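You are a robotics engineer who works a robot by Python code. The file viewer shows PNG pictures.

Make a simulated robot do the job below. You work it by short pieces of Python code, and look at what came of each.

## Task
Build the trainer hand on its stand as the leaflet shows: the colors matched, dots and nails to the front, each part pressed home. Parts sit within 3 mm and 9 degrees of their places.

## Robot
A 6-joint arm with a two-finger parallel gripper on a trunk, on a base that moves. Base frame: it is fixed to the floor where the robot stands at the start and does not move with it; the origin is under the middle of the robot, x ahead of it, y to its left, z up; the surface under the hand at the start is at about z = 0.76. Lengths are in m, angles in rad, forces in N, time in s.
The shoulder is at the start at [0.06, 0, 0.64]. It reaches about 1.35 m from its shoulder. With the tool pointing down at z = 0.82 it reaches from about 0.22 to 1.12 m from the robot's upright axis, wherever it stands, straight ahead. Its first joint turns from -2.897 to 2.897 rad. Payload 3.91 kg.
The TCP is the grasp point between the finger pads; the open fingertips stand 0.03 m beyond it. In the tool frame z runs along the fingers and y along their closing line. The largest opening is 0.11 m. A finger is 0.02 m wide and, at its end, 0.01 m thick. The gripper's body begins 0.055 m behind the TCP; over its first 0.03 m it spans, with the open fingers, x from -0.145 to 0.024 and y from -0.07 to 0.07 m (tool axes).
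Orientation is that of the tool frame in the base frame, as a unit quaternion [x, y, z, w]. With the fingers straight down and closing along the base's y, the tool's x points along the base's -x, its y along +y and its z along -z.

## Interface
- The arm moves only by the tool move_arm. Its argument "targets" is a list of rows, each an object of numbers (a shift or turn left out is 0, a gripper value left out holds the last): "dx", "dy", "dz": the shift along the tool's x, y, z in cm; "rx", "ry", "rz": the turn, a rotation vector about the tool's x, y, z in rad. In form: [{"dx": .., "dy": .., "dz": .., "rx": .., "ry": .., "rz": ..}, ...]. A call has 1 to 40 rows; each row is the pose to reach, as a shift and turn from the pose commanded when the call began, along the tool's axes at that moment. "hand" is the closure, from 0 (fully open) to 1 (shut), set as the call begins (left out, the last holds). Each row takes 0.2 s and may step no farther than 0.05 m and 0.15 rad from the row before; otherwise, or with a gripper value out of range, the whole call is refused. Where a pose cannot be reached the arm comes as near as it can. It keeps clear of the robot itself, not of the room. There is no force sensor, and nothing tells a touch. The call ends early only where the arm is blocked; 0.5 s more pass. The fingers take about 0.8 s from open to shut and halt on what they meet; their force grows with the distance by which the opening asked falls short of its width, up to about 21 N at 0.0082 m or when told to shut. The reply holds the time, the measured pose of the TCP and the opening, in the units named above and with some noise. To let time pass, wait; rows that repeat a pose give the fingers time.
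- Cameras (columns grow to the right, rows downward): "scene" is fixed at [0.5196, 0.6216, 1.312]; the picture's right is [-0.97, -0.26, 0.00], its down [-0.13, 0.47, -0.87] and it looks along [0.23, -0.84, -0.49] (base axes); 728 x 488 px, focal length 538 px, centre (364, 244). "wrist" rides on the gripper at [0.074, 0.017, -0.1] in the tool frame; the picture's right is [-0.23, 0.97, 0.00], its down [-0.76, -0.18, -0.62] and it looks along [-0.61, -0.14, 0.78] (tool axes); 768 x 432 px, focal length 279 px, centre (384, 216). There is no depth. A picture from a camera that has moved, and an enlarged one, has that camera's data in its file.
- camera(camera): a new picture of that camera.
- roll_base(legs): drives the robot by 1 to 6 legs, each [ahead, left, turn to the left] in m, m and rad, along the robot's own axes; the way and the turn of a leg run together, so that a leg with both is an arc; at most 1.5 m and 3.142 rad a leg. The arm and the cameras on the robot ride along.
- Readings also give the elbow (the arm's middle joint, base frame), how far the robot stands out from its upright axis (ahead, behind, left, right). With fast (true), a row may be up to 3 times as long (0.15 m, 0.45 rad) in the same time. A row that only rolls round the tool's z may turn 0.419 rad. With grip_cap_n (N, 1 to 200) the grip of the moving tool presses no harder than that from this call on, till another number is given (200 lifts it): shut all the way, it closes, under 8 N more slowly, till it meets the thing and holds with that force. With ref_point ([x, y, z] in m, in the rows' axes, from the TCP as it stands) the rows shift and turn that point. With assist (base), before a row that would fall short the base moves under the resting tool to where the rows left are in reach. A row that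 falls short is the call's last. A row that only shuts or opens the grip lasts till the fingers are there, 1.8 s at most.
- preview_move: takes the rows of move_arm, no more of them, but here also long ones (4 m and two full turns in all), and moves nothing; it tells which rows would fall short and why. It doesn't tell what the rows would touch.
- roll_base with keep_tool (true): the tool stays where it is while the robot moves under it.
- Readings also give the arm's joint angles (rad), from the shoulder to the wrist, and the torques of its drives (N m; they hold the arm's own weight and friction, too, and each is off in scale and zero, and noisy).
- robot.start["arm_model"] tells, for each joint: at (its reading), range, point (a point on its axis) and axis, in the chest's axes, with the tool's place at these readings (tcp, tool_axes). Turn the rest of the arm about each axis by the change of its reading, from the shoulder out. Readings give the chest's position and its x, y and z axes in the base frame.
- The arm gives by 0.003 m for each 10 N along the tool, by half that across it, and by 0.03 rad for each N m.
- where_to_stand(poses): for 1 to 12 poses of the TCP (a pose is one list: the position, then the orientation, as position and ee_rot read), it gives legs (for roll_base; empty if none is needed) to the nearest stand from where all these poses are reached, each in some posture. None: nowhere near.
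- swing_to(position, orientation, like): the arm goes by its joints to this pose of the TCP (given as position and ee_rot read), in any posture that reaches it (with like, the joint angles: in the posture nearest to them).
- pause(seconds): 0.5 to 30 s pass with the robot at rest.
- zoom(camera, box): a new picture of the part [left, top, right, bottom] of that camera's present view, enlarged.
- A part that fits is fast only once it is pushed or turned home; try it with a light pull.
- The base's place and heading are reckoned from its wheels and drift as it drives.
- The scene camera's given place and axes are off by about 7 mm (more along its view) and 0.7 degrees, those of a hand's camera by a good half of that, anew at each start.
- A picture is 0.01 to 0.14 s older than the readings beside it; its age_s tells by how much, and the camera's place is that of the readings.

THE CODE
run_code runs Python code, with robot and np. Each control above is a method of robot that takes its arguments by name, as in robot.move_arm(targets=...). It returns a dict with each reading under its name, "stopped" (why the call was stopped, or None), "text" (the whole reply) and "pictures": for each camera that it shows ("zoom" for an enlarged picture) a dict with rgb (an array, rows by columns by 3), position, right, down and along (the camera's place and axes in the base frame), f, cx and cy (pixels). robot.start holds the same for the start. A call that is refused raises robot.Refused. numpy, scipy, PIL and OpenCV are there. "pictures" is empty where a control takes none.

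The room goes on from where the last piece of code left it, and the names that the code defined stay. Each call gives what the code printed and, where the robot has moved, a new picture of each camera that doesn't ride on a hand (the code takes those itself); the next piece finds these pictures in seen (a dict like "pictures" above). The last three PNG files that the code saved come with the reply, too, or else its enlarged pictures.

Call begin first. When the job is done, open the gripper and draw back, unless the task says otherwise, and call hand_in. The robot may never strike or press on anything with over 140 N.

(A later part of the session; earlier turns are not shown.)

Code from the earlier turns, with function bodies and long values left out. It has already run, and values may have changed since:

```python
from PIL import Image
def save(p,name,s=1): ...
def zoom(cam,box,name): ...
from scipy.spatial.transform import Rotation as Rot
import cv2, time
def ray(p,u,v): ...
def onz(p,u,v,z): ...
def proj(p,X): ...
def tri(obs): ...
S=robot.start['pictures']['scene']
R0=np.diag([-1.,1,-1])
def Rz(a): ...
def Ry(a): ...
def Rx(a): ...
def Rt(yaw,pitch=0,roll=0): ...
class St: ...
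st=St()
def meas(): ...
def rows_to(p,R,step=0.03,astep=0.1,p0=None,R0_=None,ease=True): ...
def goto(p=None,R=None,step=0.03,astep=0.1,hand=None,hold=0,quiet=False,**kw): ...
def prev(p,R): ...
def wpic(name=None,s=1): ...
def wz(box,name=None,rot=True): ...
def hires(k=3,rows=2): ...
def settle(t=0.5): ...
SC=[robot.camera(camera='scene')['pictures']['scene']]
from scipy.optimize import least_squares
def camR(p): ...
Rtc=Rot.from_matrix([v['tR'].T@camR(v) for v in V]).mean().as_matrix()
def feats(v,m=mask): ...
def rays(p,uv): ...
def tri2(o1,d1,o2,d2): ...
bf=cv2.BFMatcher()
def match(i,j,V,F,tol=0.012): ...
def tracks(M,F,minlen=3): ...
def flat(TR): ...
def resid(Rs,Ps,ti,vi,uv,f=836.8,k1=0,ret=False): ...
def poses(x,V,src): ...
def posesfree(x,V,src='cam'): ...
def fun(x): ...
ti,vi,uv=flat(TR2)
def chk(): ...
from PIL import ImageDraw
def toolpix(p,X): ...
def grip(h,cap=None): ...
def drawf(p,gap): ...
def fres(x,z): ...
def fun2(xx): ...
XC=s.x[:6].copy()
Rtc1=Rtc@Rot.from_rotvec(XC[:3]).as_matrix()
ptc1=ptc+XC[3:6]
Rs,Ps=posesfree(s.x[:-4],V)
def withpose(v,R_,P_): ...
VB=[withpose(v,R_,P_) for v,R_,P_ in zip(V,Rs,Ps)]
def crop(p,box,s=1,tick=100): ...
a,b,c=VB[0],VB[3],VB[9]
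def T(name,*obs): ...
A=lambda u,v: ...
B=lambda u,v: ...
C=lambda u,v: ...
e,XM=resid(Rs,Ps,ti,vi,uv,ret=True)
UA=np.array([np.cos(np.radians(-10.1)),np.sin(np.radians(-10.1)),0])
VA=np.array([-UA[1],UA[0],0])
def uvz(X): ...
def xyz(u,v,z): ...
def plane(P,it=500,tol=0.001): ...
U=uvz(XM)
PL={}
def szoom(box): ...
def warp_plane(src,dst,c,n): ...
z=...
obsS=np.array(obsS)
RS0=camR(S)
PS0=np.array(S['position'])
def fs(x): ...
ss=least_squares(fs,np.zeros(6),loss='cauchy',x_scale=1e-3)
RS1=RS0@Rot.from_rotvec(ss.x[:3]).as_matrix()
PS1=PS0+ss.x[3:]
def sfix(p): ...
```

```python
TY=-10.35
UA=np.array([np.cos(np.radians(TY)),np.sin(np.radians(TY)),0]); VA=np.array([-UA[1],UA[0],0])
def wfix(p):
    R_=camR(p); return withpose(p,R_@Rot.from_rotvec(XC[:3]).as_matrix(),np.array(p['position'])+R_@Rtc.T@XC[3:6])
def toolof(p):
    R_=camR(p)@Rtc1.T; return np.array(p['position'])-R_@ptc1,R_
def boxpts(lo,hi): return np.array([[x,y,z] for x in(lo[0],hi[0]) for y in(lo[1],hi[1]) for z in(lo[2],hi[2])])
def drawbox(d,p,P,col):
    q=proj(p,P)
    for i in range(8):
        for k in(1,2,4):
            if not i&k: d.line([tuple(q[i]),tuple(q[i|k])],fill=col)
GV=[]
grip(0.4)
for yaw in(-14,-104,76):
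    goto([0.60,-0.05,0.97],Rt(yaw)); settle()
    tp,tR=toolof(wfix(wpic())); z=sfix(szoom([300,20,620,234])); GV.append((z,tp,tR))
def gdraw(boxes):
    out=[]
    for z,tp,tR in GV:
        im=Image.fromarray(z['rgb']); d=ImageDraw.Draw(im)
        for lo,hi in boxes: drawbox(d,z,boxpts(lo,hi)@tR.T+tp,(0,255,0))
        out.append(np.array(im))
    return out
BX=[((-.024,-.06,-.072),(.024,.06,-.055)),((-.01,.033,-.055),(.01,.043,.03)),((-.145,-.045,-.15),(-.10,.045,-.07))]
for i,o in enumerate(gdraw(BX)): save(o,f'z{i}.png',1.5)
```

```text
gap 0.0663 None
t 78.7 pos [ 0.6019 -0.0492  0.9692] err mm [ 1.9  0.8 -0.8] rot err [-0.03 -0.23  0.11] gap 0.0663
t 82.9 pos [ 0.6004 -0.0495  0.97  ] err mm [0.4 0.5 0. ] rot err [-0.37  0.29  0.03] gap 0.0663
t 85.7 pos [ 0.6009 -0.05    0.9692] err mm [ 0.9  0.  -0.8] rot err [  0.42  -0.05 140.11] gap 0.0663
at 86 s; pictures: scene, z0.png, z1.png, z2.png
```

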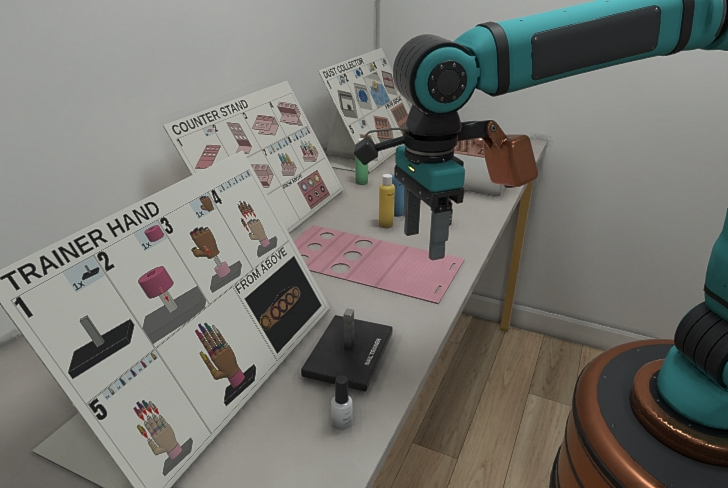

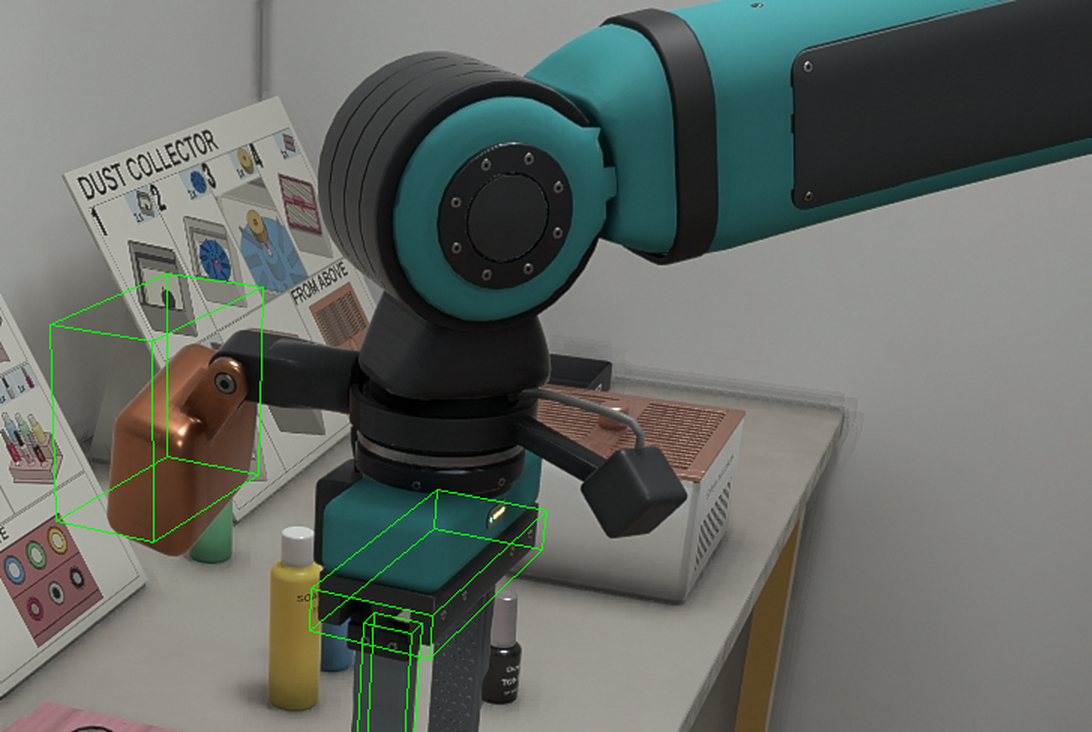

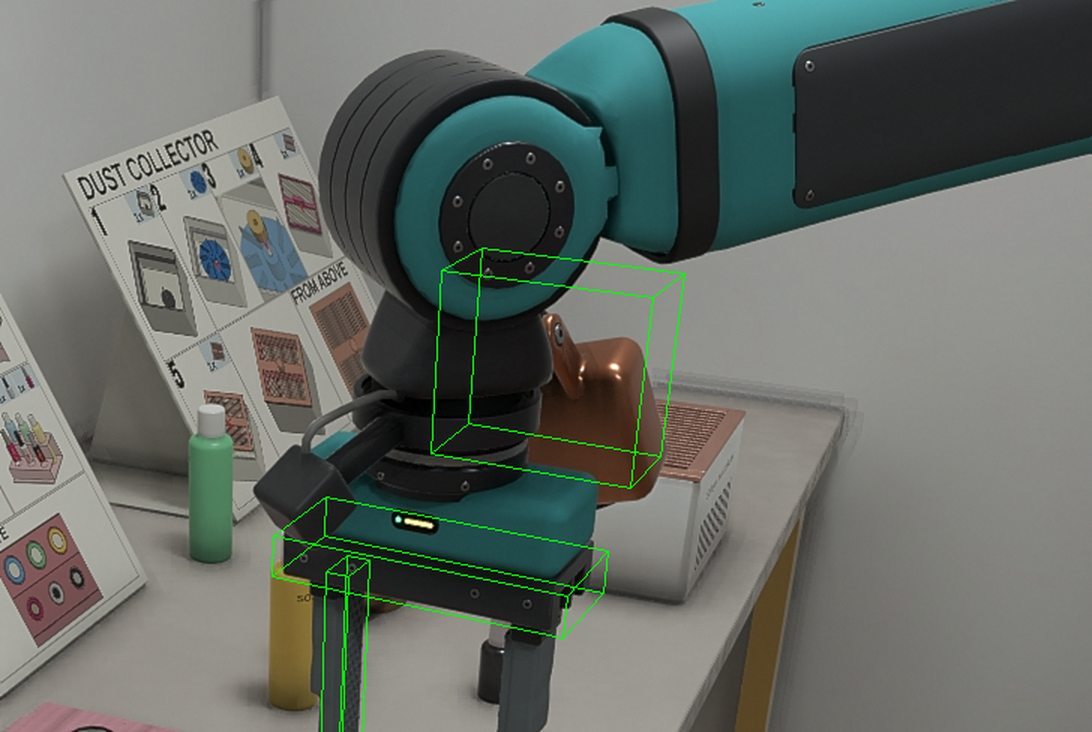

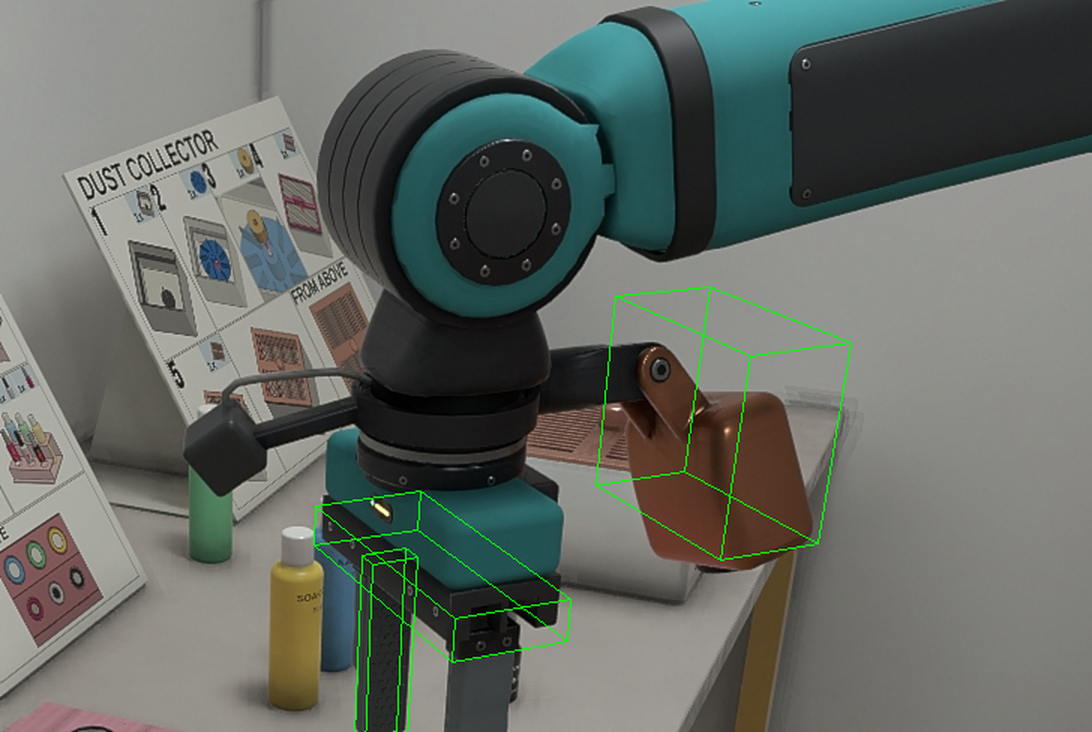

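```python
print(st.r['text'])
st.p,st.R=np.array([0.60,-0.05,0.97]),GV[-1][2]
_goto=goto
def ypr(R): return Rot.from_matrix(R@R0.T).as_euler('ZYX',degrees=True)
def goto(p=None,R=None,step=0.03,astep=0.1,hand=None,hold=0,quiet=False,**kw):
    p=st.p.copy() if p is None else np.array(p,float); R=st.R if R is None else R
    ang=np.linalg.norm(Rot.from_matrix(st.R.T@R).as_rotvec())
    assert ang<np.radians(135),'split the turn'
    rows=rows_to(p,R,step,astep)
    if len(rows)+hold>40:
        pm=(st.p+p)/2; Rm=st.R@Rot.from_rotvec(Rot.from_matrix(st.R.T@R).as_rotvec()/2).as_matrix()
        goto(pm,Rm,step,astep,hand,0,True,**kw)
        return goto(p,R,step,astep,hand,hold,quiet,**kw)
    rows+= [rows[-1]]*hold
    if hand is not None: kw['hand']=float(hand)
    r=robot.move_arm(targets=rows,**kw); st.r=r
    pm,Rm=meas(); re=np.degrees(Rot.from_matrix(Rm@R.T).as_rotvec())
    if r['stopped'] or np.linalg.norm(re)>4 or np.linalg.norm(pm-p)>0.012:
        st.want=(p,R); st.p,st.R=pm,Rm
        raise RuntimeError('short or stopped: %s\n%s'%(r['stopped'],r['text']))
    st.p,st.R=p,R
    if not quiet: print('t',r['clock'],'pos',pm,'err mm',np.round((pm-p)*1000,1),'rot err',np.round(re,2),'gap',r['finger_gap'])
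    return r
goto([0.60,-0.05,0.97],Rt(-100)); print(st.r['text'])
goto([0.60,-0.05,0.97],Rt(-10))
goto([0.60,-0.05,0.97],Rt(76)); settle()
tp,tR=toolof(wfix(wpic())); z=sfix(szoom([300,20,620,234])); GV.append((z,tp,tR)); print(tp,ypr(tR))
BX=[((-.024,-.056,-.098),(.024,.056,-.055)),((-.148,-.03,-.135),(-.09,.03,-.055)),((.07,-.002,-.132),(.108,.04,-.088))]
o=gdraw(BX)
for i,k in enumerate((0,2,3)): save(o[k],f'z{i}.png',1.5)
```

```text
clock: 86.2
position: [0.6011, -0.0503, 0.9696]
ee_rot: [0.951, 0.31, -0.002, -0.002]
finger_gap: 0.0663
joint angles: [-0.506, 0.082, 0.0, 1.663, 0.003, 1.396, 3.011]
joint torques: [-0.45, -25.79, 0.69, -27.16, 0.01, -0.05, 0.16]
elbow: [0.1204, -0.3169, 1.2277]
robot x, y, heading: [-0.0228, -0.3611, -0.008]
stands out: [0.719, 0.305, 0.374, 0.305]
chest position: [0.0373, -0.3607, 0.6385]
chest axes: [[1.0, -0.0029, -0.0031], [0.0029, 1.0, -0.0012], [0.0031, 0.0012, 1.0]]
t 88.4 pos [ 0.5999 -0.0514  0.969 ] err mm [-0.1 -1.4 -1. ] rot err [0.09 0.07 0.02] gap 0.0663
clock: 88.4
position: [0.5999, -0.0514, 0.969]
ee_rot: [0.766, 0.643, 0.0, -0.001]
finger_gap: 0.0663
joint angles: [-0.506, 0.079, 0.0, 1.669, 0.002, 1.391, 2.246]
joint torques: [-0.04, -25.27, 0.5, -28.21, -0.13, -0.07, 0.02]
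elbow: [0.1174, -0.3187, 1.2263]
joints allow a turn about the tool's z of: [0.698, -5.236]
robot x, y, heading: [-0.0228, -0.3611, -0.008]
stands out: [0.684, 0.305, 0.408, 0.305]
chest position: [0.0373, -0.3607, 0.6385]
chest axes: [[1.0, -0.0029, -0.0031], [0.0029, 1.0, -0.0012], [0.0031, 0.0012, 1.0]]
t 92.1 pos [ 0.6013 -0.0515  0.9701] err mm [ 1.3 -1.5  0.1] rot err [ 0.11 -0.01  0.02] gap 0.0663
t 95.7 pos [ 0.6014 -0.0516  0.9705] err mm [ 1.4 -1.6  0.5] rot err [-0.25 -0.05  0.35] gap 0.0663
[ 0.6018 -0.0492  0.9685] [76.2066  0.2077 -0.0824]
at 96 s; pictures: scene, z0.png, z1.png, z2.png
```

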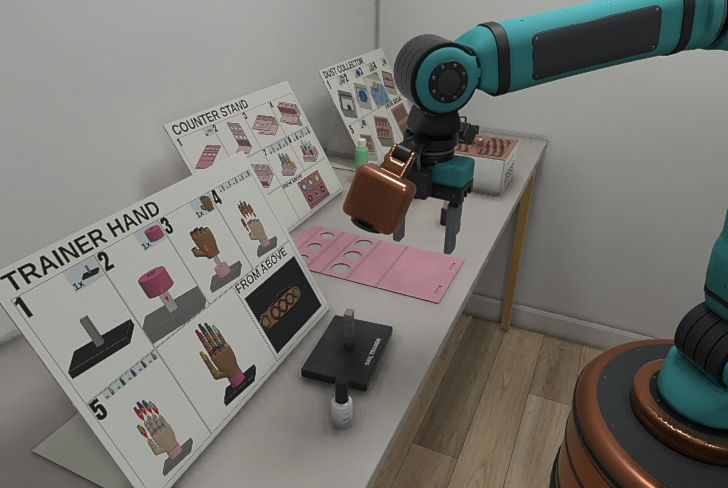

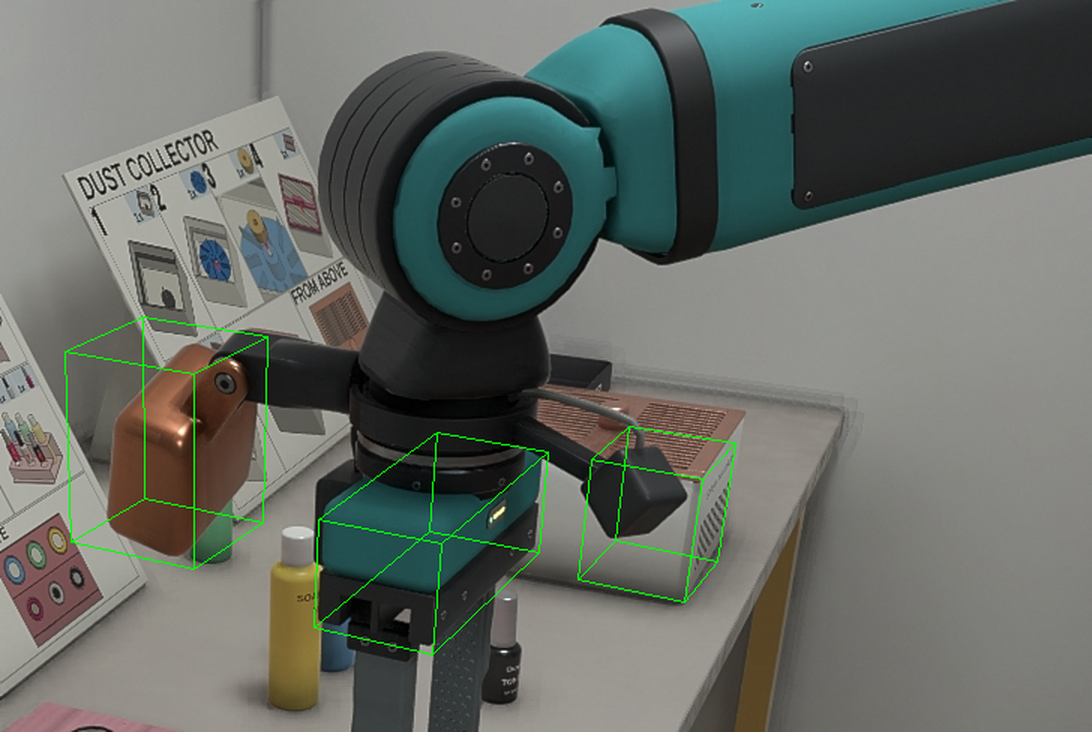

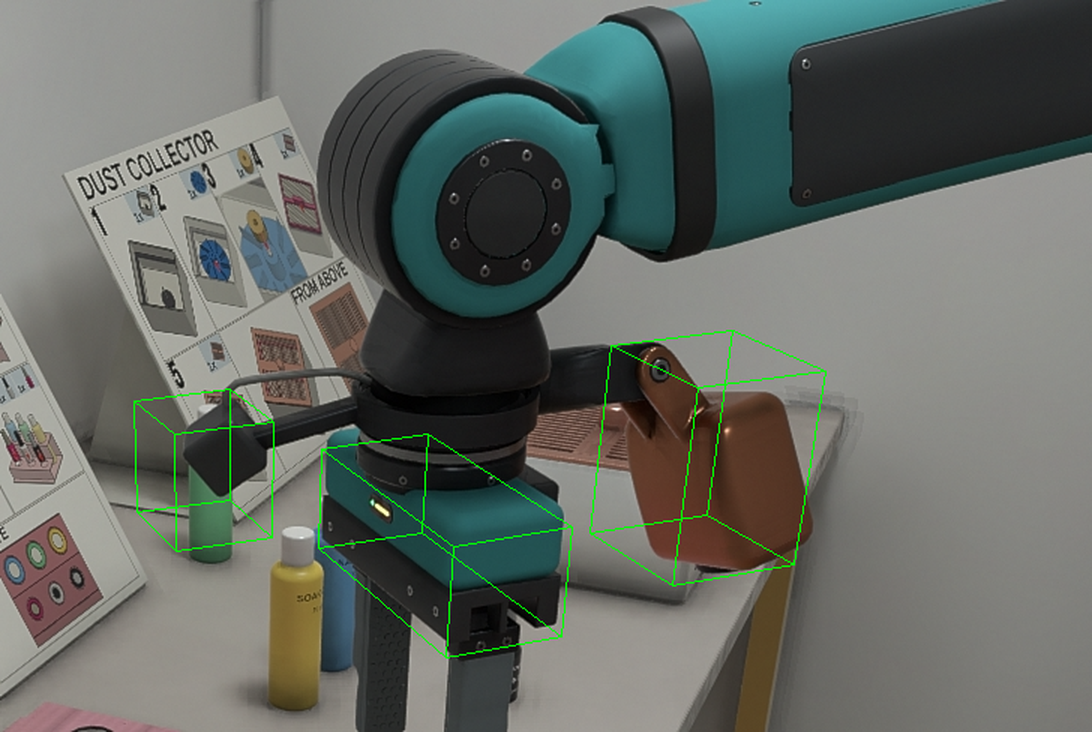

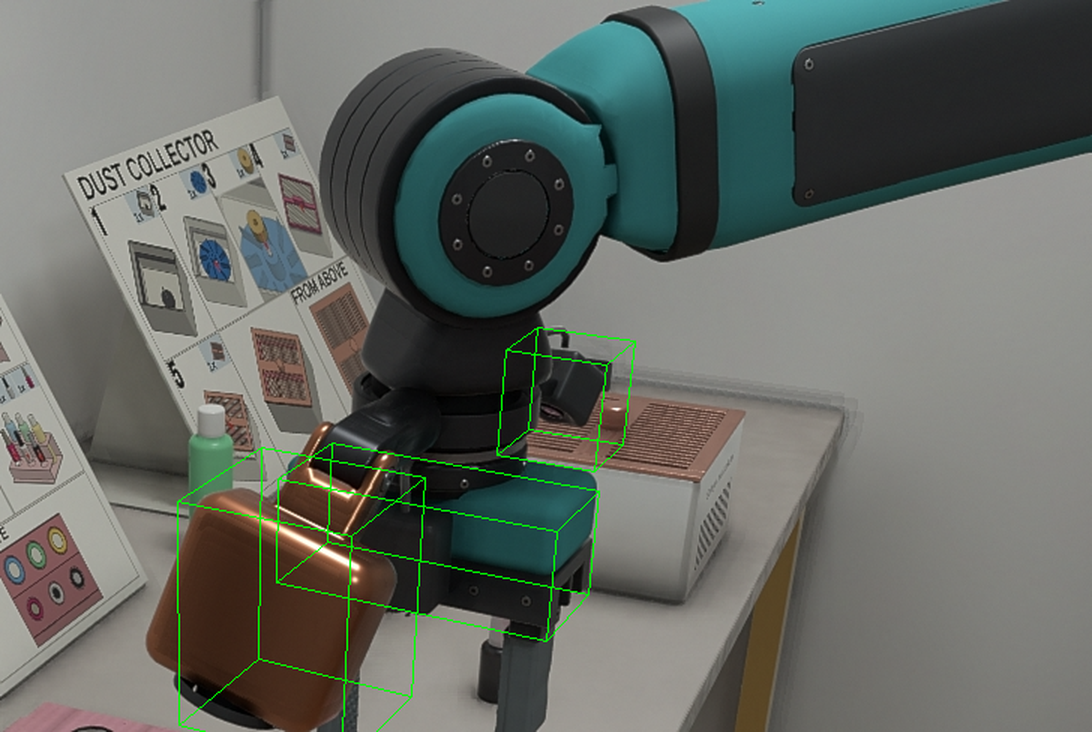

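```python
def surf(lo,hi,h=0.008):
    g=np.stack(np.meshgrid(*[np.linspace(a,b,max(2,int(np.ceil((b-a)/h))+1)) for a,b in zip(lo,hi)],indexing='ij'),-1).reshape(-1,3)
    return g[(np.isclose(g,lo)|np.isclose(g,hi)).any(1)]
def cyl(r,z0,z1): return np.array([[r*np.cos(a),r*np.sin(a),z] for a in np.linspace(0,2*np.pi,24,endpoint=False) for z in np.linspace(z0,z1,6)])
sph=np.array([[np.cos(a)*np.cos(b),np.sin(a)*np.cos(b),np.sin(b)] for a in np.linspace(0,6.28,20) for b in np.linspace(-1.5,1.5,11)])
GB=dict(body=surf((-.024,-.056,-.098),(.024,.056,-.055)),cop=surf((-.148,-.046,-.135),(-.09,.046,-.055)),arm=surf((-.1,-.018,-.14),(-.03,.018,-.115)),box=surf((-.052,-.025,-.1),(-.024,.025,-.055)),cam=surf((.062,-.003,-.138),(.102,.037,-.093)),neck=cyl(.04,-.16,-.098),wr=sph*.068+[0,0,-.205])
def gpts(gap):
    f=[surf((-.01,gap/2,0),(.01,gap/2+.01,.03),.005),surf((-.011,gap/2,-.055),(.011,gap/2+.015,0))]
    f=np.vstack(f); return dict(GB,fing=np.vstack([f,f*[1,-1,1]]))
def wedge(U,u0,v0,v1):
    d=np.stack([-(U[:,0]-u0)*.866+(U[:,2]-.762)*.5,np.maximum(v0-U[:,1],U[:,1]-v1),U[:,2]-1.03],1)
    return np.linalg.norm(np.maximum(d,0),axis=1)+np.minimum(d.max(1),0)
def vcyl(P,c,r,zt):
    d=np.stack([np.linalg.norm(P[:,:2]-c[:2],axis=1)-r,P[:,2]-zt],1); return np.linalg.norm(np.maximum(d,0),axis=1)+np.minimum(d.max(1),0)
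print(uvz(np.array([[0.8837,-0.606,0.7702],[1.0745,-0.641,0.7629],[0.8514,-0.7433,0.7628],[0.999,-0.7691,1.0251],[1.0931,-0.627,.76],[0.9997,-0.6756,0.7956],[0.8566,-0.6763,0.8752]])))
for nm in PL: c_=uvz(PL[nm][0]); print(nm,'u0',c_[0]-(c_[2]-.762)*.5774)
OB=dict(CS=lambda P,U:wedge(U,0.975,-0.438,-0.03),DC=lambda P,U:wedge(U,0.966,-1.0,-0.578),wall=lambda P,U:1.183-U[:,0],table=lambda P,U:P[:,2]-0.76,
 bottle=lambda P,U:np.minimum(vcyl(P,np.array([0.8566,-0.6763]),.016,.858),vcyl(P,np.array([0.8566,-0.6763]),.009,.876)),
 palm=lambda P,U:vcyl(P,np.array([0.735,-0.64]),.05,.865))
def clear(p,R,gap,skip=(),ob=None):
    out={}
    for g,Pt in gpts_c(gap).items():
        P=Pt@R.T+p;U=uvz(P)
        for k,f in (ob or OB).items():
            if k not in skip: out[g+'-'+k]=f(P,U).min()
    return out
import functools; gpts_c=functools.lru_cache(None)(gpts)
def worst(o,n=5): return [(k,round(v*1e3)) for k,v in sorted(o.items(),key=lambda t:t[1])[:n]]
CU=np.array([0.9997,-0.6756,0.778])
for skip in((),('bottle',)):
    res=[]
    for flip in(0,1):
      for yaw in range(-25,41,5):
        for tilt in range(0,61,5):
          for roll in(-15,-8,0,8,15):
            for off in(0,-0.008,-0.016):
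                R=Rz(yaw)@Ry(-tilt)@Rx(roll)@Rz(180*flip)@R0
                tip=CU+Rz(yaw)@np.array([-0.004,off,0.004]); p=tip-R[:,2]*0.022
                o=clear(p,R,0.048+2*abs(off),skip); o.pop('fing-table')
                res.append((min(o.values()),flip,yaw,tilt,roll,off,worst(o,3)))
    res.sort(key=lambda t:-t[0]); print(skip)
    for r_ in res[:6]: print(r_)
    for r_ in [r_ for r_ in res if r_[4]==0][:6]: print('  ',r_)
```

```text
[[ 0.9782 -0.4374  0.7702]
 [ 1.1722 -0.4375  0.7629]
 [ 0.9711 -0.5782  0.7628]
 [ 1.1209 -0.5771  1.0251]
 [ 1.188  -0.4204  0.76  ]
 [ 1.1048 -0.485   0.7956]
 [ 0.9642 -0.5114  0.8752]]
DC u0 0.9671151029565226
CS u0 0.9767006728359938
TH u0 0.7642243410020727
()
(np.float64(0.0008264723954432007), 0, -25, 35, 8, -0.016, [('body-CS', 1), ('cop-DC', 4), ('fing-CS', 5)])
(np.float64(0.0006336491157058477), 0, -15, 35, 0, -0.016, [('body-CS', 1), ('cam-bottle', 3), ('cop-wall', 3)])
(np.float64(0.00018430789874918085), 0, -15, 40, 0, -0.016, [('body-CS', 0), ('cam-bottle', 3), ('fing-CS', 3)])
(np.float64(-0.0005062370398720151), 0, -25, 40, 8, -0.016, [('body-CS', -1), ('neck-bottle', 1), ('fing-CS', 3)])
(np.float64(-0.001265374969599109), 0, -20, 35, 8, -0.008, [('body-CS', -1), ('cam-bottle', 4), ('cop-wall', 5)])
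(np.float64(-0.001456186291187737), 0, -10, 35, 0, -0.008, [('cam-bottle', -1), ('body-CS', -1), ('cop-wall', 5)])
   (np.float64(0.0006336491157058477), 0, -15, 35, 0, -0.016, [('body-CS', 1), ('cam-bottle', 3), ('cop-wall', 3)])
   (np.float64(0.00018430789874918085), 0, -15, 40, 0, -0.016, [('body-CS', 0), ('cam-bottle', 3), ('fing-CS', 3)])
   (np.float64(-0.001456186291187737), 0, -10, 35, 0, -0.008, [('cam-bottle', -1), ('body-CS', -1), ('cop-wall', 5)])
   (np.float64(-0.0014565871906252383), 0, -10, 40, 0, -0.008, [('cam-bottle', -1), ('body-CS', -1), ('neck-bottle', 2)])
   (np.float64(-0.0058306768129981895), 0, -5, 40, 0, 0, [('cam-bottle', -6), ('body-CS', -5), ('cop-CS', -4)])
   (np.float64(-0.005870429657300669), 0, -20, 35, 0, -0.016, [('body-CS', -6), ('fing-CS', -1), ('cop-wall', 1)])
('bottle',)
(np.float64(0.0105856941469461), 0, -10, 50, 8, -0.008, [('body-CS', 11), ('wr-palm', 11), ('fing-CS', 12)])
(np.float64(0.010546006254963325), 0, -10, 45, 8, -0.008, [('body-CS', 11), ('fing-CS', 12), ('body-DC', 12)])
(np.float64(0.010504344491525486), 0, -10, 40, 8, -0.008, [('body-CS', 11), ('fing-CS', 12), ('body-DC', 12)])
(np.float64(0.010370747221424836), 1, -10, 25, 8, -0.008, [('body-CS', 10), ('fing-CS', 12), ('cop-palm', 12)])
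(np.float64(0.010324474154225938), 1, -10, 20, 8, -0.008, [('body-CS', 10), ('fing-CS', 12), ('body-DC', 12)])
(np.float64(0.009455162515520199), 0, -5, 50, 0, -0.016, [('fing-CS', 9), ('wr-palm', 11), ('body-CS', 12)])
   (np.float64(0.009455162515520199), 0, -5, 50, 0, -0.016, [('fing-CS', 9), ('wr-palm', 11), ('body-CS', 12)])
   (np.float64(0.009268297583651441), 0, -5, 45, 0, -0.016, [('fing-CS', 9), ('body-CS', 11), ('body-DC', 12)])
   (np.float64(0.009075913190743468), 0, -5, 40, 0, -0.016, [('fing-CS', 9), ('body-CS', 10), ('cop-CS', 12)])
   (np.float64(0.008848200228000425), 1, 0, 20, 0, -0.016, [('fing-CS', 9), ('body-CS', 9), ('body-DC', 10)])
   (np.float64(0.008480427798088663), 1, -5, 25, 0, -0.016, [('fing-CS', 8), ('body-CS', 9), ('cop-palm', 12)])
   (np.float64(0.008433464327353812), 1, 0, 25, 0, -0.016, [('body-DC', 8), ('fing-CS', 9), ('cop-DC', 10)])
at 96 s; pictures: none, as the robot has not moved
```

```python
S1=sfix(S)
for n,(u,v) in dict(topcoat=(446,222),yellow=(386,223),blue=(399,212),dustL=(438,186),dustR=(503,194)).items(): print(n,onz(S1,u,v,0.76))
BOT=np.array([0.8566,-0.6763])
print(worst(clear(np.r_[BOT,0.86],Rt(-100),0.06,('bottle',)),6))
goto([0.60,-0.05,1.05],Rt(-10))
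goto([0.72,-0.55,1.05],Rt(-100))
goto(np.r_[BOT,0.96],Rt(-100),hand=1-0.06/0.11); settle()
def overlay(p,pts=(),lines=(),circ=()):
    im=Image.fromarray(p['rgb']); d=ImageDraw.Draw(im)
    for X in pts:
        q=proj(p,X); d.line([(q[0]-5,q[1]),(q[0]+5,q[1])],fill=(0,255,0)); d.line([(q[0],q[1]-5),(q[0],q[1]+5)],fill=(0,255,0))
    for L in lines: d.line([tuple(q) for q in proj(p,np.array(L))],fill=(0,255,255))
    for c_,r_ in circ:
        for q in proj(p,np.array([np.array(c_)+[r_*np.cos(a),r_*np.sin(a),0] for a in np.linspace(0,6.283,48)])): d.point(tuple(q),fill=(0,255,0)); d.point((q[0]+.5,q[1]+.5),fill=(0,255,0))
    return np.array(im)
def wzat(X,half=64,fix=wfix):
    q=proj(fix(wpic()),X); hh=half*9/16
    u=min(max(q[0],half),768-half); v=min(max(q[1],hh),432-hh)
    return fix(wz([u-half,v-hh,u+half,v+hh]))
z=wzat(np.r_[BOT,0.83],128); save(overlay(z,[np.r_[BOT,0.8752]],circ=[(np.r_[BOT,0.8752],.009),(np.r_[BOT,0.76],.016),(np.r_[BOT,0.85],.016)]),'z.png'); wpic('w.png')
BOTpic=z
```

```text
topcoat [ 0.6098 -0.5034  0.76  ]
yellow [ 0.7416 -0.4621  0.76  ]
blue [ 0.7244 -0.5275  0.76  ]
dustL [ 0.6562 -0.712   0.76  ]
dustR [ 0.4882 -0.7033  0.76  ]
[('fing-palm', 31), ('cop-DC', 37), ('body-DC', 52), ('body-palm', 54), ('fing-DC', 57), ('box-DC', 58)]
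t 99.8 pos [ 0.6024 -0.053   1.0485] err mm [ 2.4 -3.  -1.5] rot err [ 0.08 -0.35  0.02] gap 0.0663
t 104.7 pos [ 0.7207 -0.5508  1.0501] err mm [ 0.7 -0.8  0.1] rot err [ 0.24 -0.1   0.18] gap 0.0663
t 106.6 pos [ 0.8581 -0.6775  0.9589] err mm [ 1.5 -1.2 -1.1] rot err [ 0.4  -0.12  0.34] gap 0.0603
at 107 s; pictures: scene, z.png, w.png
```

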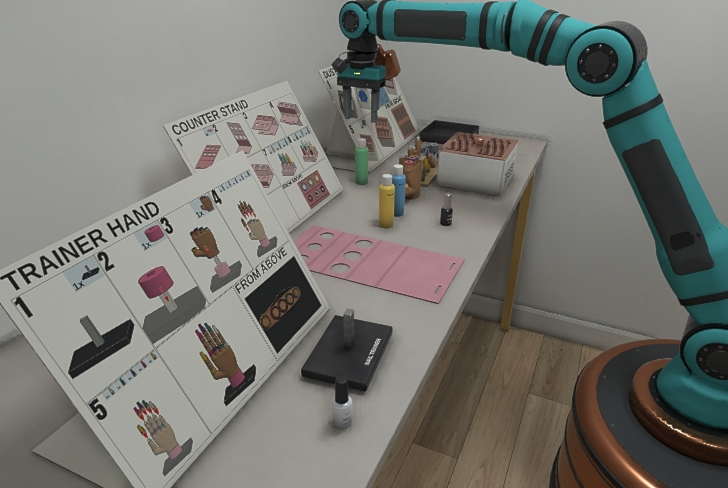

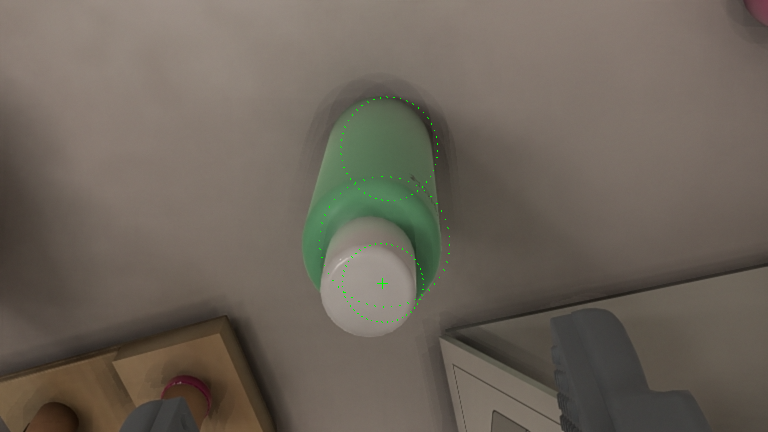

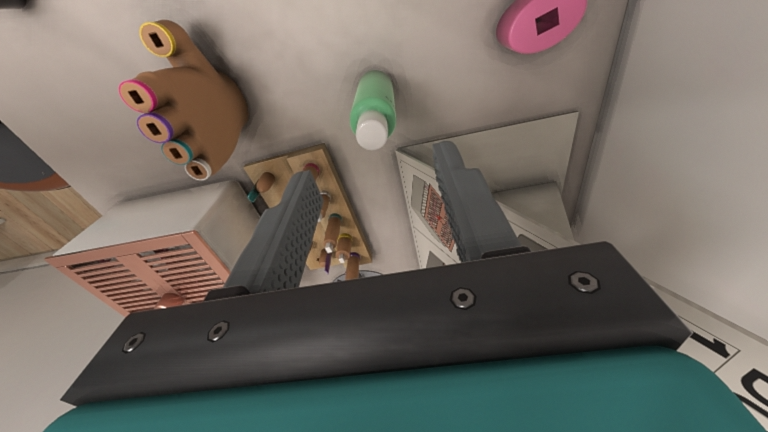

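```python
BOTG=np.r_[BOT,0.858]-UA*0.004+[0,0.001,0]
goto(BOTG,step=0.02); grip(1,12); wpic('w.png')
goto(BOTG+[0,0,0.03],step=0.01)
z=szoom([300,90,440,184]); save(z,'z.png')
```

```text
t 108.7 pos [ 0.8539 -0.676   0.8572] err mm [ 1.2 -1.4 -0.8] rot err [ 0.31 -0.19  0.34] gap 0.0603
gap 0.0328 None
t 111.8 pos [ 0.8551 -0.6741  0.8879] err mm [ 2.4  0.5 -0.1] rot err [0.25 0.06 0.34] gap 0.0328
at 112 s; pictures: scene, w.png, z.png
```

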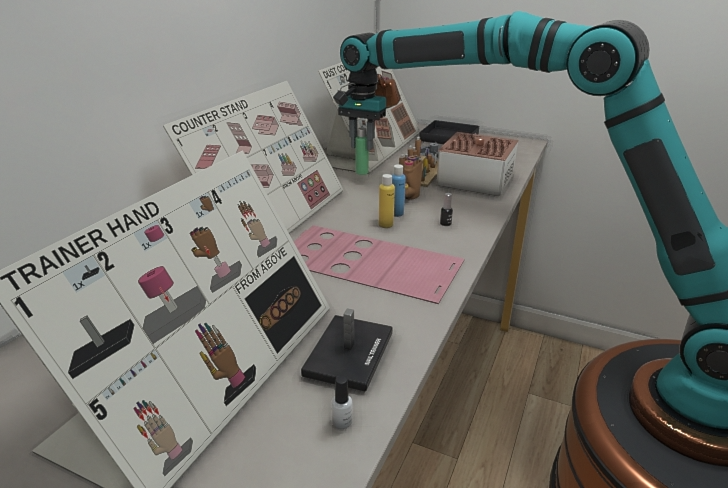

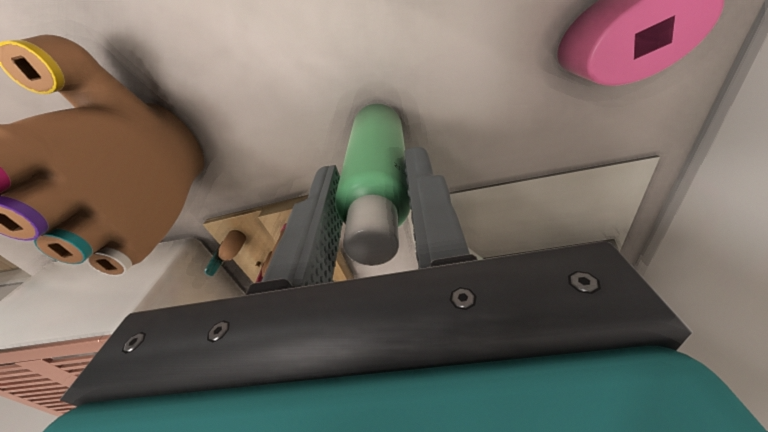

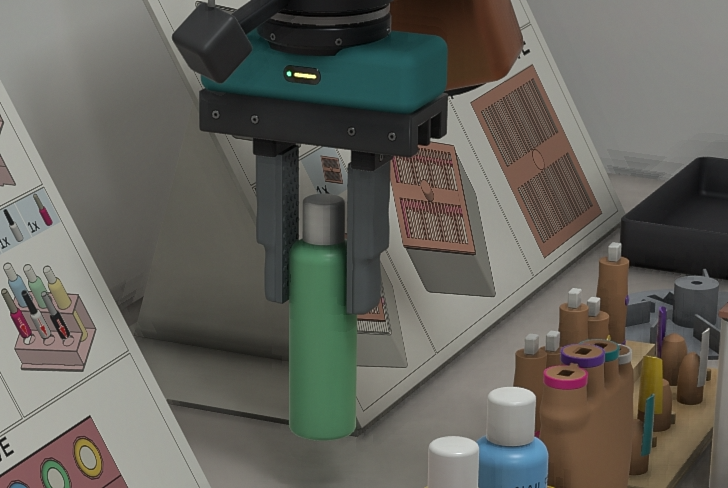

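```python
PARK=np.array([0.60,-0.60,0.858])
goto(BOTG+[0,0,0.15],step=0.025)
goto(PARK+[0,0,0.15],step=0.025)
goto(PARK+[0,0,0.02],step=0.025); wpic('w.png')
z=szoom([380,100,520,230]); save(z,'z.png')
```

```text
t 113.3 pos [ 0.854  -0.6755  1.0064] err mm [ 1.3 -0.9 -1.6] rot err [0.26 0.22 0.34] gap 0.0328
t 116.1 pos [ 0.6049 -0.6003  1.007 ] err mm [ 4.9 -0.3 -1. ] rot err [0.26 0.22 0.34] gap 0.0328
t 117.8 pos [ 0.6023 -0.5988  0.8754] err mm [ 2.3  1.2 -2.6] rot err [0.26 0.22 0.34] gap 0.0328
at 118 s; pictures: scene, w.png, z.png
```

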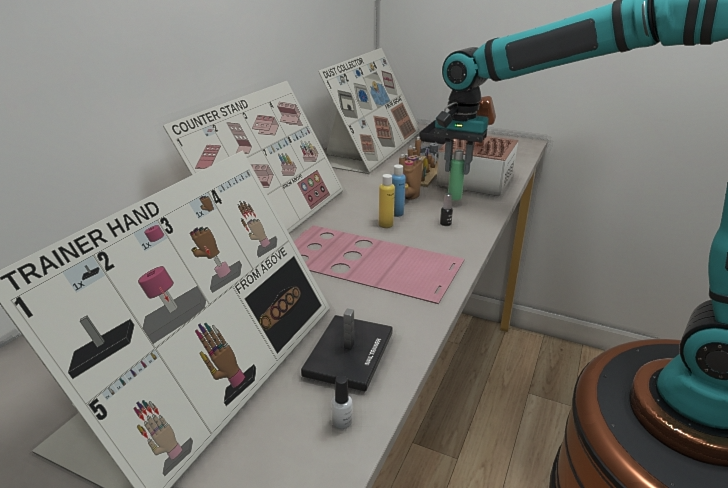

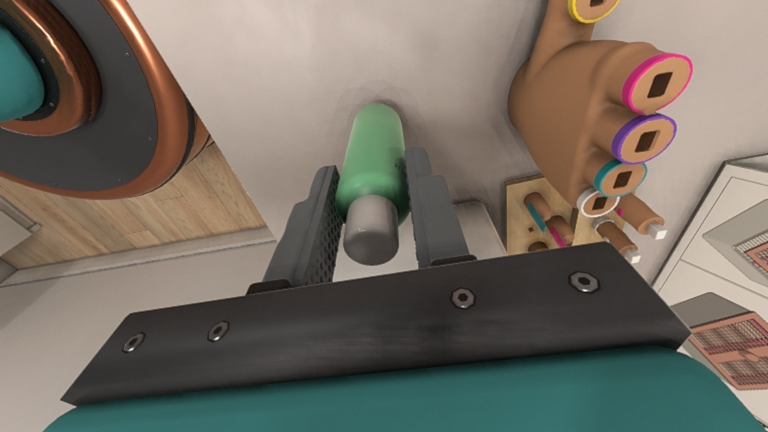

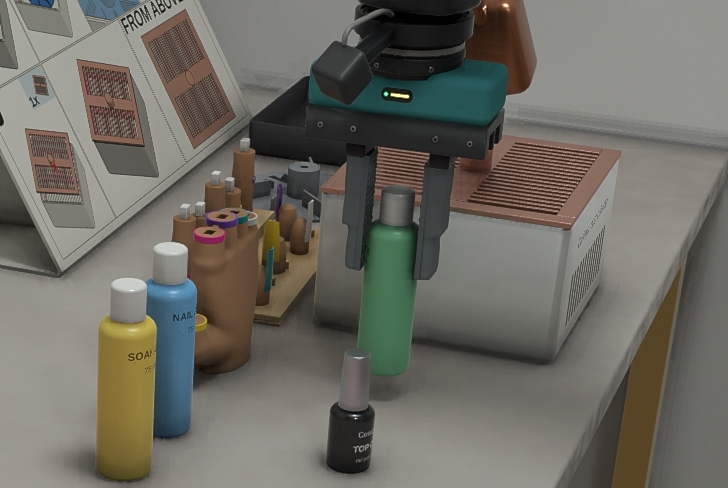

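```python
goto(PARK+[0,0,0.0005],step=0.005); grip(1-0.06/0.11); 
goto(PARK+[0,0,0.14],step=0.02); settle()
def now():
    tp,tR=toolof(wfix(wpic())); return (tp+meas()[0])/2,tR
def resync(a=0.7,b=0.6):
    tp,tR=now(); st.p=st.p+a*(tp-st.p)
    st.R=Rot.from_rotvec(b*Rot.from_matrix(tR@st.R.T).as_rotvec()).as_matrix()@st.R
resync(0.8,0.7)
def cuffpose(yaw,tilt,off,fw=-0.004,up=0.004):
    R=Rt(yaw,-tilt); return CU+Rz(yaw)@np.array([fw,off,up])-R[:,2]*0.022,R
for yaw,tilt,off,gap in[(-5,42,-0.016,0.08),(-5,42,-0.016,0.072),(-3,42,-0.014,0.07),(-2,42,-0.012,0.066),(0,45,-0.012,0.064),(0,45,-0.01,0.06)]:
    p,R=cuffpose(yaw,tilt,off); print(yaw,tilt,off,gap,p,worst(clear(p,R,gap,('bottle',)),8))
p,R=cuffpose(-3,42,-0.014)
for s_ in(0.02,0.05,0.1,0.15): print(s_,worst(clear(p+s_*(-0.6*UA+[0,0,0.8]),R,0.07,('bottle',)),4))
prev(p,R)
```

```text
t 118.9 pos [ 0.6019 -0.5999  0.8571] err mm [ 1.9  0.1 -1.4] rot err [0.26 0.22 0.34] gap 0.0328
gap 0.0601 None
t 121.4 pos [ 0.6021 -0.601   0.9956] err mm [ 2.1 -1.  -2.4] rot err [-0.03 -0.32  0.34] gap 0.0601
-5 42 -0.016 0.08 [ 0.9797 -0.6899  0.7983] [('fing-CS', 9), ('fing-table', 9), ('body-CS', 11), ('cop-CS', 12), ('body-DC', 12), ('fing-DC', 16), ('cop-wall', 18), ('cop-DC', 28)]
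-5 42 -0.016 0.072 [ 0.9797 -0.6899  0.7983] [('fing-table', 9), ('body-CS', 11), ('cop-CS', 12), ('body-DC', 12), ('fing-CS', 13), ('cop-wall', 18), ('fing-DC', 20), ('cop-DC', 28)]
-3 42 -0.014 0.07 [ 0.9803 -0.6886  0.7983] [('cop-CS', 8), ('fing-table', 9), ('body-CS', 10), ('body-DC', 11), ('fing-CS', 13), ('cop-wall', 16), ('fing-DC', 21), ('neck-DC', 29)]
-2 42 -0.012 0.066 [ 0.9806 -0.6869  0.7983] [('cop-CS', 5), ('body-CS', 9), ('fing-table', 9), ('body-DC', 12), ('fing-CS', 13), ('cop-wall', 16), ('fing-DC', 24), ('cam-palm', 29)]
0 45 -0.012 0.064 [ 0.9801 -0.6876  0.7976] [('cop-CS', 5), ('body-DC', 8), ('fing-table', 9), ('body-CS', 11), ('fing-CS', 15), ('cop-wall', 22), ('fing-DC', 23), ('neck-DC', 26)]
0 45 -0.01 0.06 [ 0.9801 -0.6856  0.7976] [('cop-CS', 3), ('body-CS', 9), ('fing-table', 9), ('body-DC', 10), ('fing-CS', 15), ('cop-wall', 23), ('cam-palm', 26), ('fing-DC', 27)]
0.02 [('cop-CS', 8), ('body-CS', 10), ('fing-CS', 13), ('body-DC', 13)]
0.05 [('cam-palm', 5), ('cop-CS', 8), ('fing-CS', 13), ('body-DC', 17)]
0.1 [('cam-palm', 14), ('fing-CS', 15), ('cop-CS', 26), ('fing-DC', 26)]
0.15 [('fing-CS', 35), ('fing-DC', 38), ('cam-palm', 54), ('cop-DC', 71)]
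every row is in reach
at 122 s; pictures: scene
```

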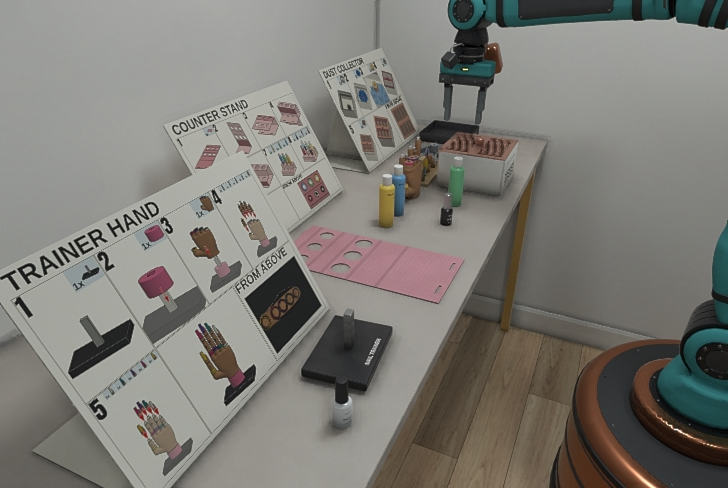

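```python
OB['palm']=lambda P,U:np.minimum.reduce([vcyl(P,np.array([0.735,-0.645])+VA[:2]*k,.02,.865) for k in(-.03,0,.03)])
OB['rack']=lambda P,U:np.minimum.reduce([vcyl(P,np.array([0.775,-0.72])+VA[:2]*k,.012,.86) for k in(0,-.03,-.06,-.09,-.12)])
OB.pop('bottle')
pC,RC=cuffpose(-5,42,-0.016); back=-0.45*UA+[0,0,0.89]
for s_ in(0,0.02,0.05,0.1,0.15,0.2): print(s_,worst(clear(pC+s_*back,RC,0.076),4))
goto([0.66,-0.62,1.08],Rt(-30))
goto([0.80,-0.66,1.06],RC,hand=1-0.076/0.11)
goto(pC+0.19*back); settle(); resync(); goto(pC+0.19*back); settle()
EDG=[[xyz(0.9782,-0.4374,0.7702),xyz(1.11,-0.4374,0.9985)],[xyz(0.9711,-0.5782,0.7628),xyz(1.1209,-0.5775,1.0251)]]
def cuffoutline(c,yaw,z,a=0.026,b=0.0155): return [np.r_[c[:2],z]+Rz(yaw)@[a*np.cos(t),b*np.sin(t),0] for t in np.linspace(0,6.283,40)]
z=wfix(wz([256,0,512,144])); print(toolof(z)[0]-st.p)
w=wfix(wpic()); save(overlay(w,lines=EDG+[cuffoutline(CU,6,0.7956)]),'w.png',1.5)
z=wzat(CU,96); save(overlay(z,lines=EDG+[cuffoutline(CU,6,0.7956)]),'z.png')
```

```text
0 [('fing-table', 9), ('body-CS', 11), ('fing-CS', 11), ('cop-CS', 12)]
0.02 [('body-CS', 11), ('fing-CS', 11), ('cop-CS', 12), ('body-DC', 14)]
0.05 [('fing-CS', 11), ('cop-CS', 12), ('body-CS', 16), ('body-DC', 16)]
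0.1 [('fing-CS', 12), ('cop-CS', 19), ('fing-DC', 21), ('cop-DC', 35)]
0.15 [('fing-CS', 23), ('fing-DC', 30), ('cop-DC', 65), ('cop-CS', 70)]
0.2 [('fing-DC', 54), ('fing-CS', 62), ('cop-wall', 108), ('cam-palm', 112)]
t 125.0 pos [ 0.6608 -0.6217  1.0807] err mm [ 0.8 -1.7  0.7] rot err [ 0.14  0.08 -0.02] gap 0.0601
t 127.2 pos [ 0.801  -0.6629  1.0611] err mm [ 1.  -2.9  1.1] rot err [ 0.14  0.12 -0.47] gap 0.0763
t 128.8 pos [ 0.8984 -0.6765  0.9677] err mm [ 2.9 -2.   0.3] rot err [ 0.08  0.01 -0.  ] gap 0.0763
t 129.8 pos [ 0.8958 -0.6757  0.9662] err mm [ 0.3 -1.2 -1.2] rot err [ 0.13 -0.05  0.15] gap 0.0763
[ 0.0015 -0.0013  0.    ]
at 130 s; pictures: scene, w.png, z.png
```

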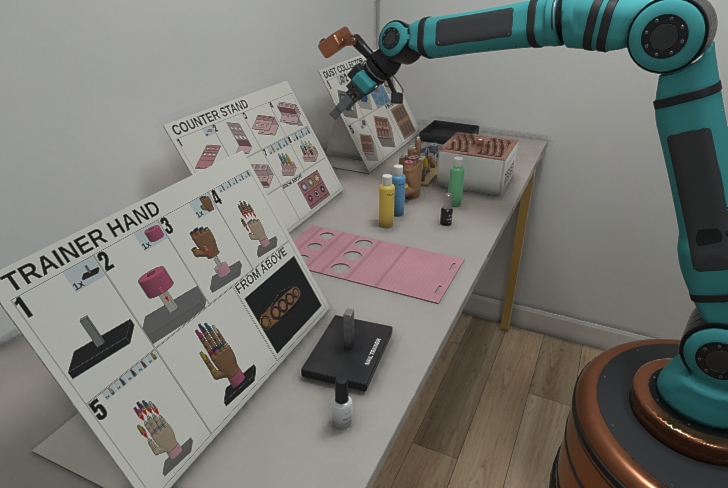

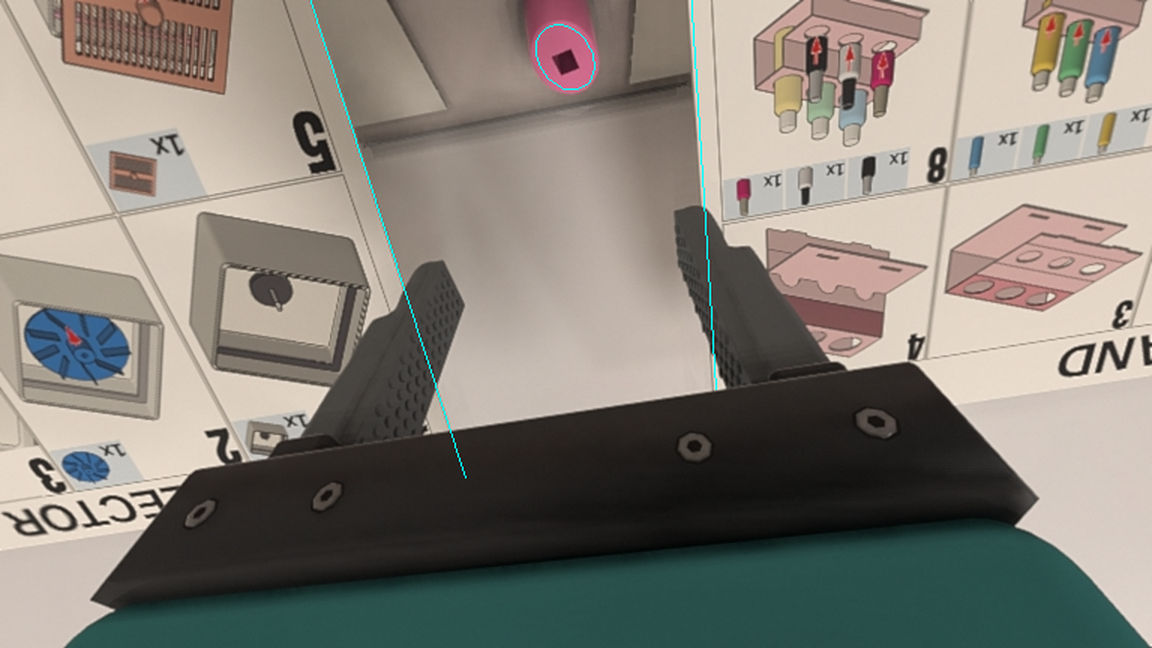

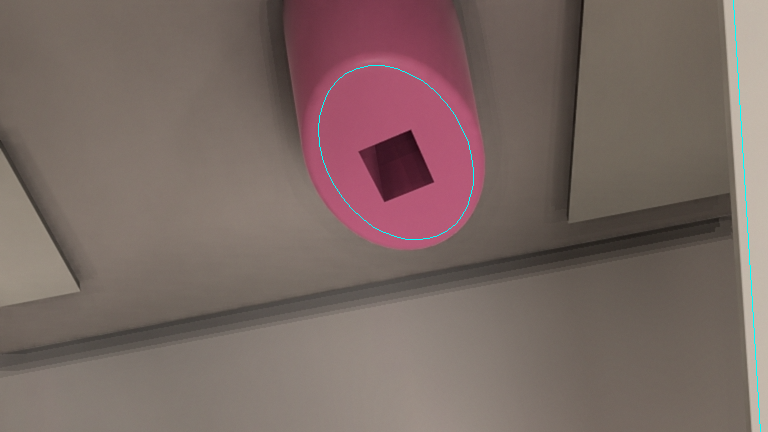

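```python
goto(pC+0.12*back,step=0.015,hand=1-0.08/0.11)
goto(pC+0.06*back,step=0.01); settle(); print(now()[0]-st.p, st.r['joint torques'])
w=wfix(wpic()); save(overlay(w,lines=EDG+[cuffoutline(CU,6,0.7956,.029,.0185)]),'w.png',1.5)
save(szoom([270,50,450,190]),'z.png')
```

```text
t 131.7 pos [ 0.9263 -0.6804  0.9053] err mm [-0.2 -0.2  0.2] rot err [0.17 0.05 0.04] gap 0.08
t 133.3 pos [ 0.9522 -0.685   0.8534] err mm [-0.9  0.1  1.7] rot err [0.17 0.05 0.04] gap 0.08
[ 0.0002 -0.0006  0.0017] [0.0, -42.53, 0.52, -28.1, 0.42, -0.95, 0.09]
at 134 s; pictures: scene, w.png, z.png
```

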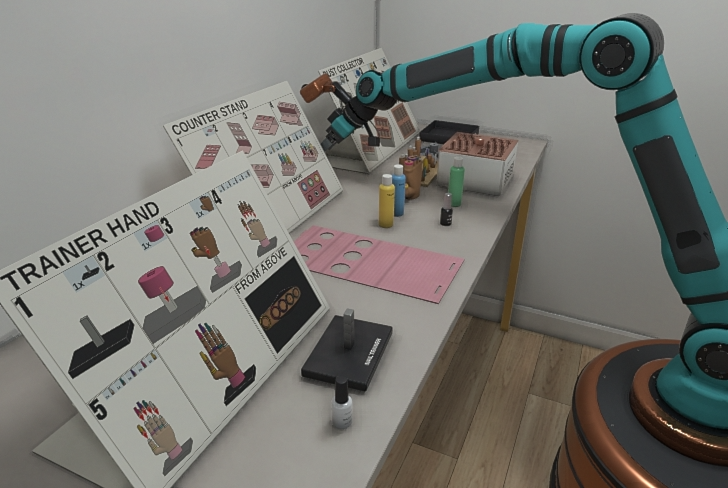

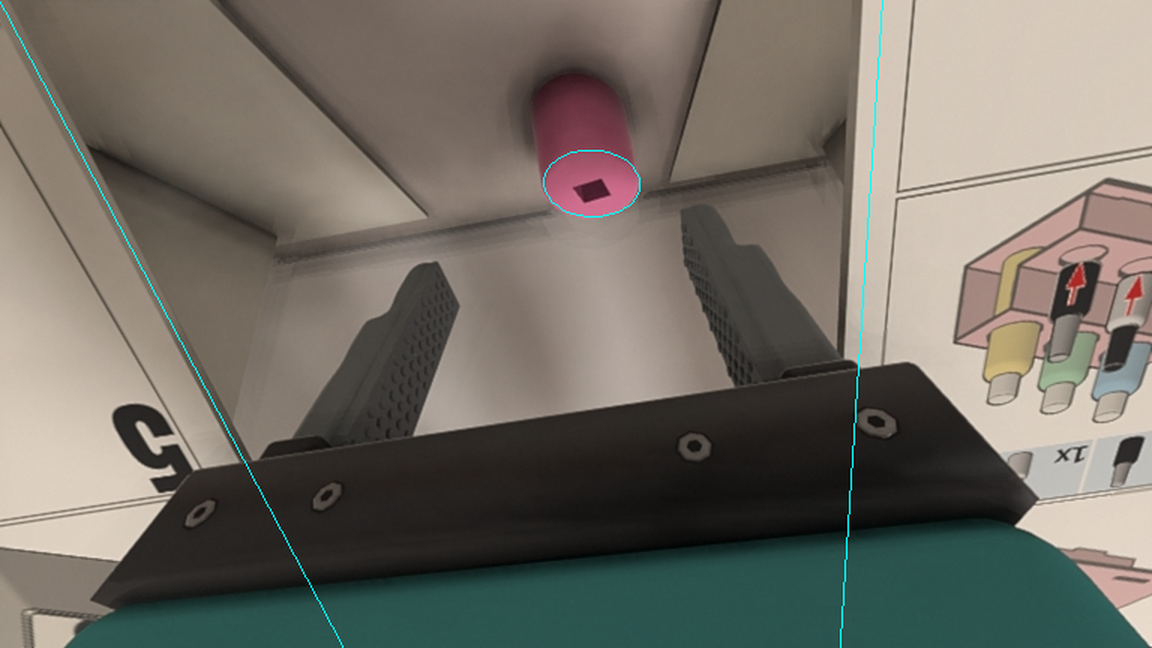

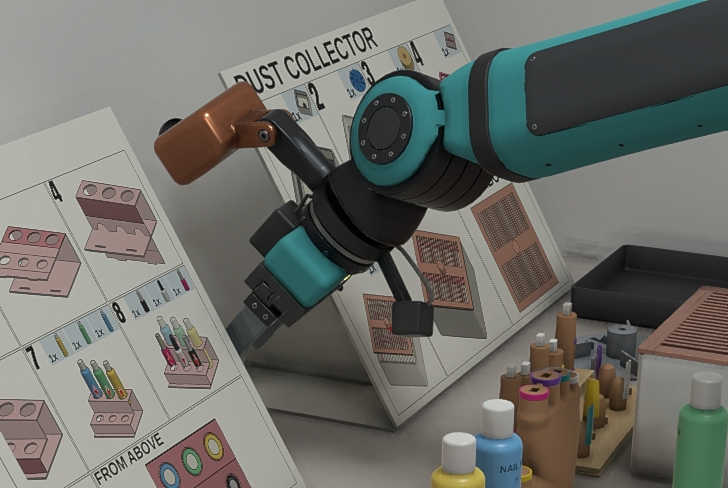

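```python
goto(pC+0.025*back,step=0.007); print(st.r['joint torques']); wpic('w0.png')
goto(pC,step=0.005); settle(); print(now()[0]-st.p, st.r['joint torques'])
w=wfix(wpic()); save(overlay(w,lines=EDG+[cuffoutline(CU,6,0.7956,.029,.0185)]),'w.png',1.5)
save(szoom([270,50,450,190]),'z.png')
```

```text
t 135.3 pos [ 0.9666 -0.6896  0.8218] err mm [-2.  -1.7  1.2] rot err [0.06 0.06 0.  ] gap 0.08
[-0.57, -44.97, 0.53, -27.18, 0.38, -1.09, 0.1]
t 136.9 pos [ 0.9781 -0.6915  0.8002] err mm [-1.6 -1.6  1.9] rot err [0.17 0.05 0.04] gap 0.08
[-0.0004 -0.001   0.0024] [0.28, -45.61, 0.17, -27.53, 0.35, -0.95, 0.12]
at 137 s; pictures: scene, w0.png, w.png, z.png
```

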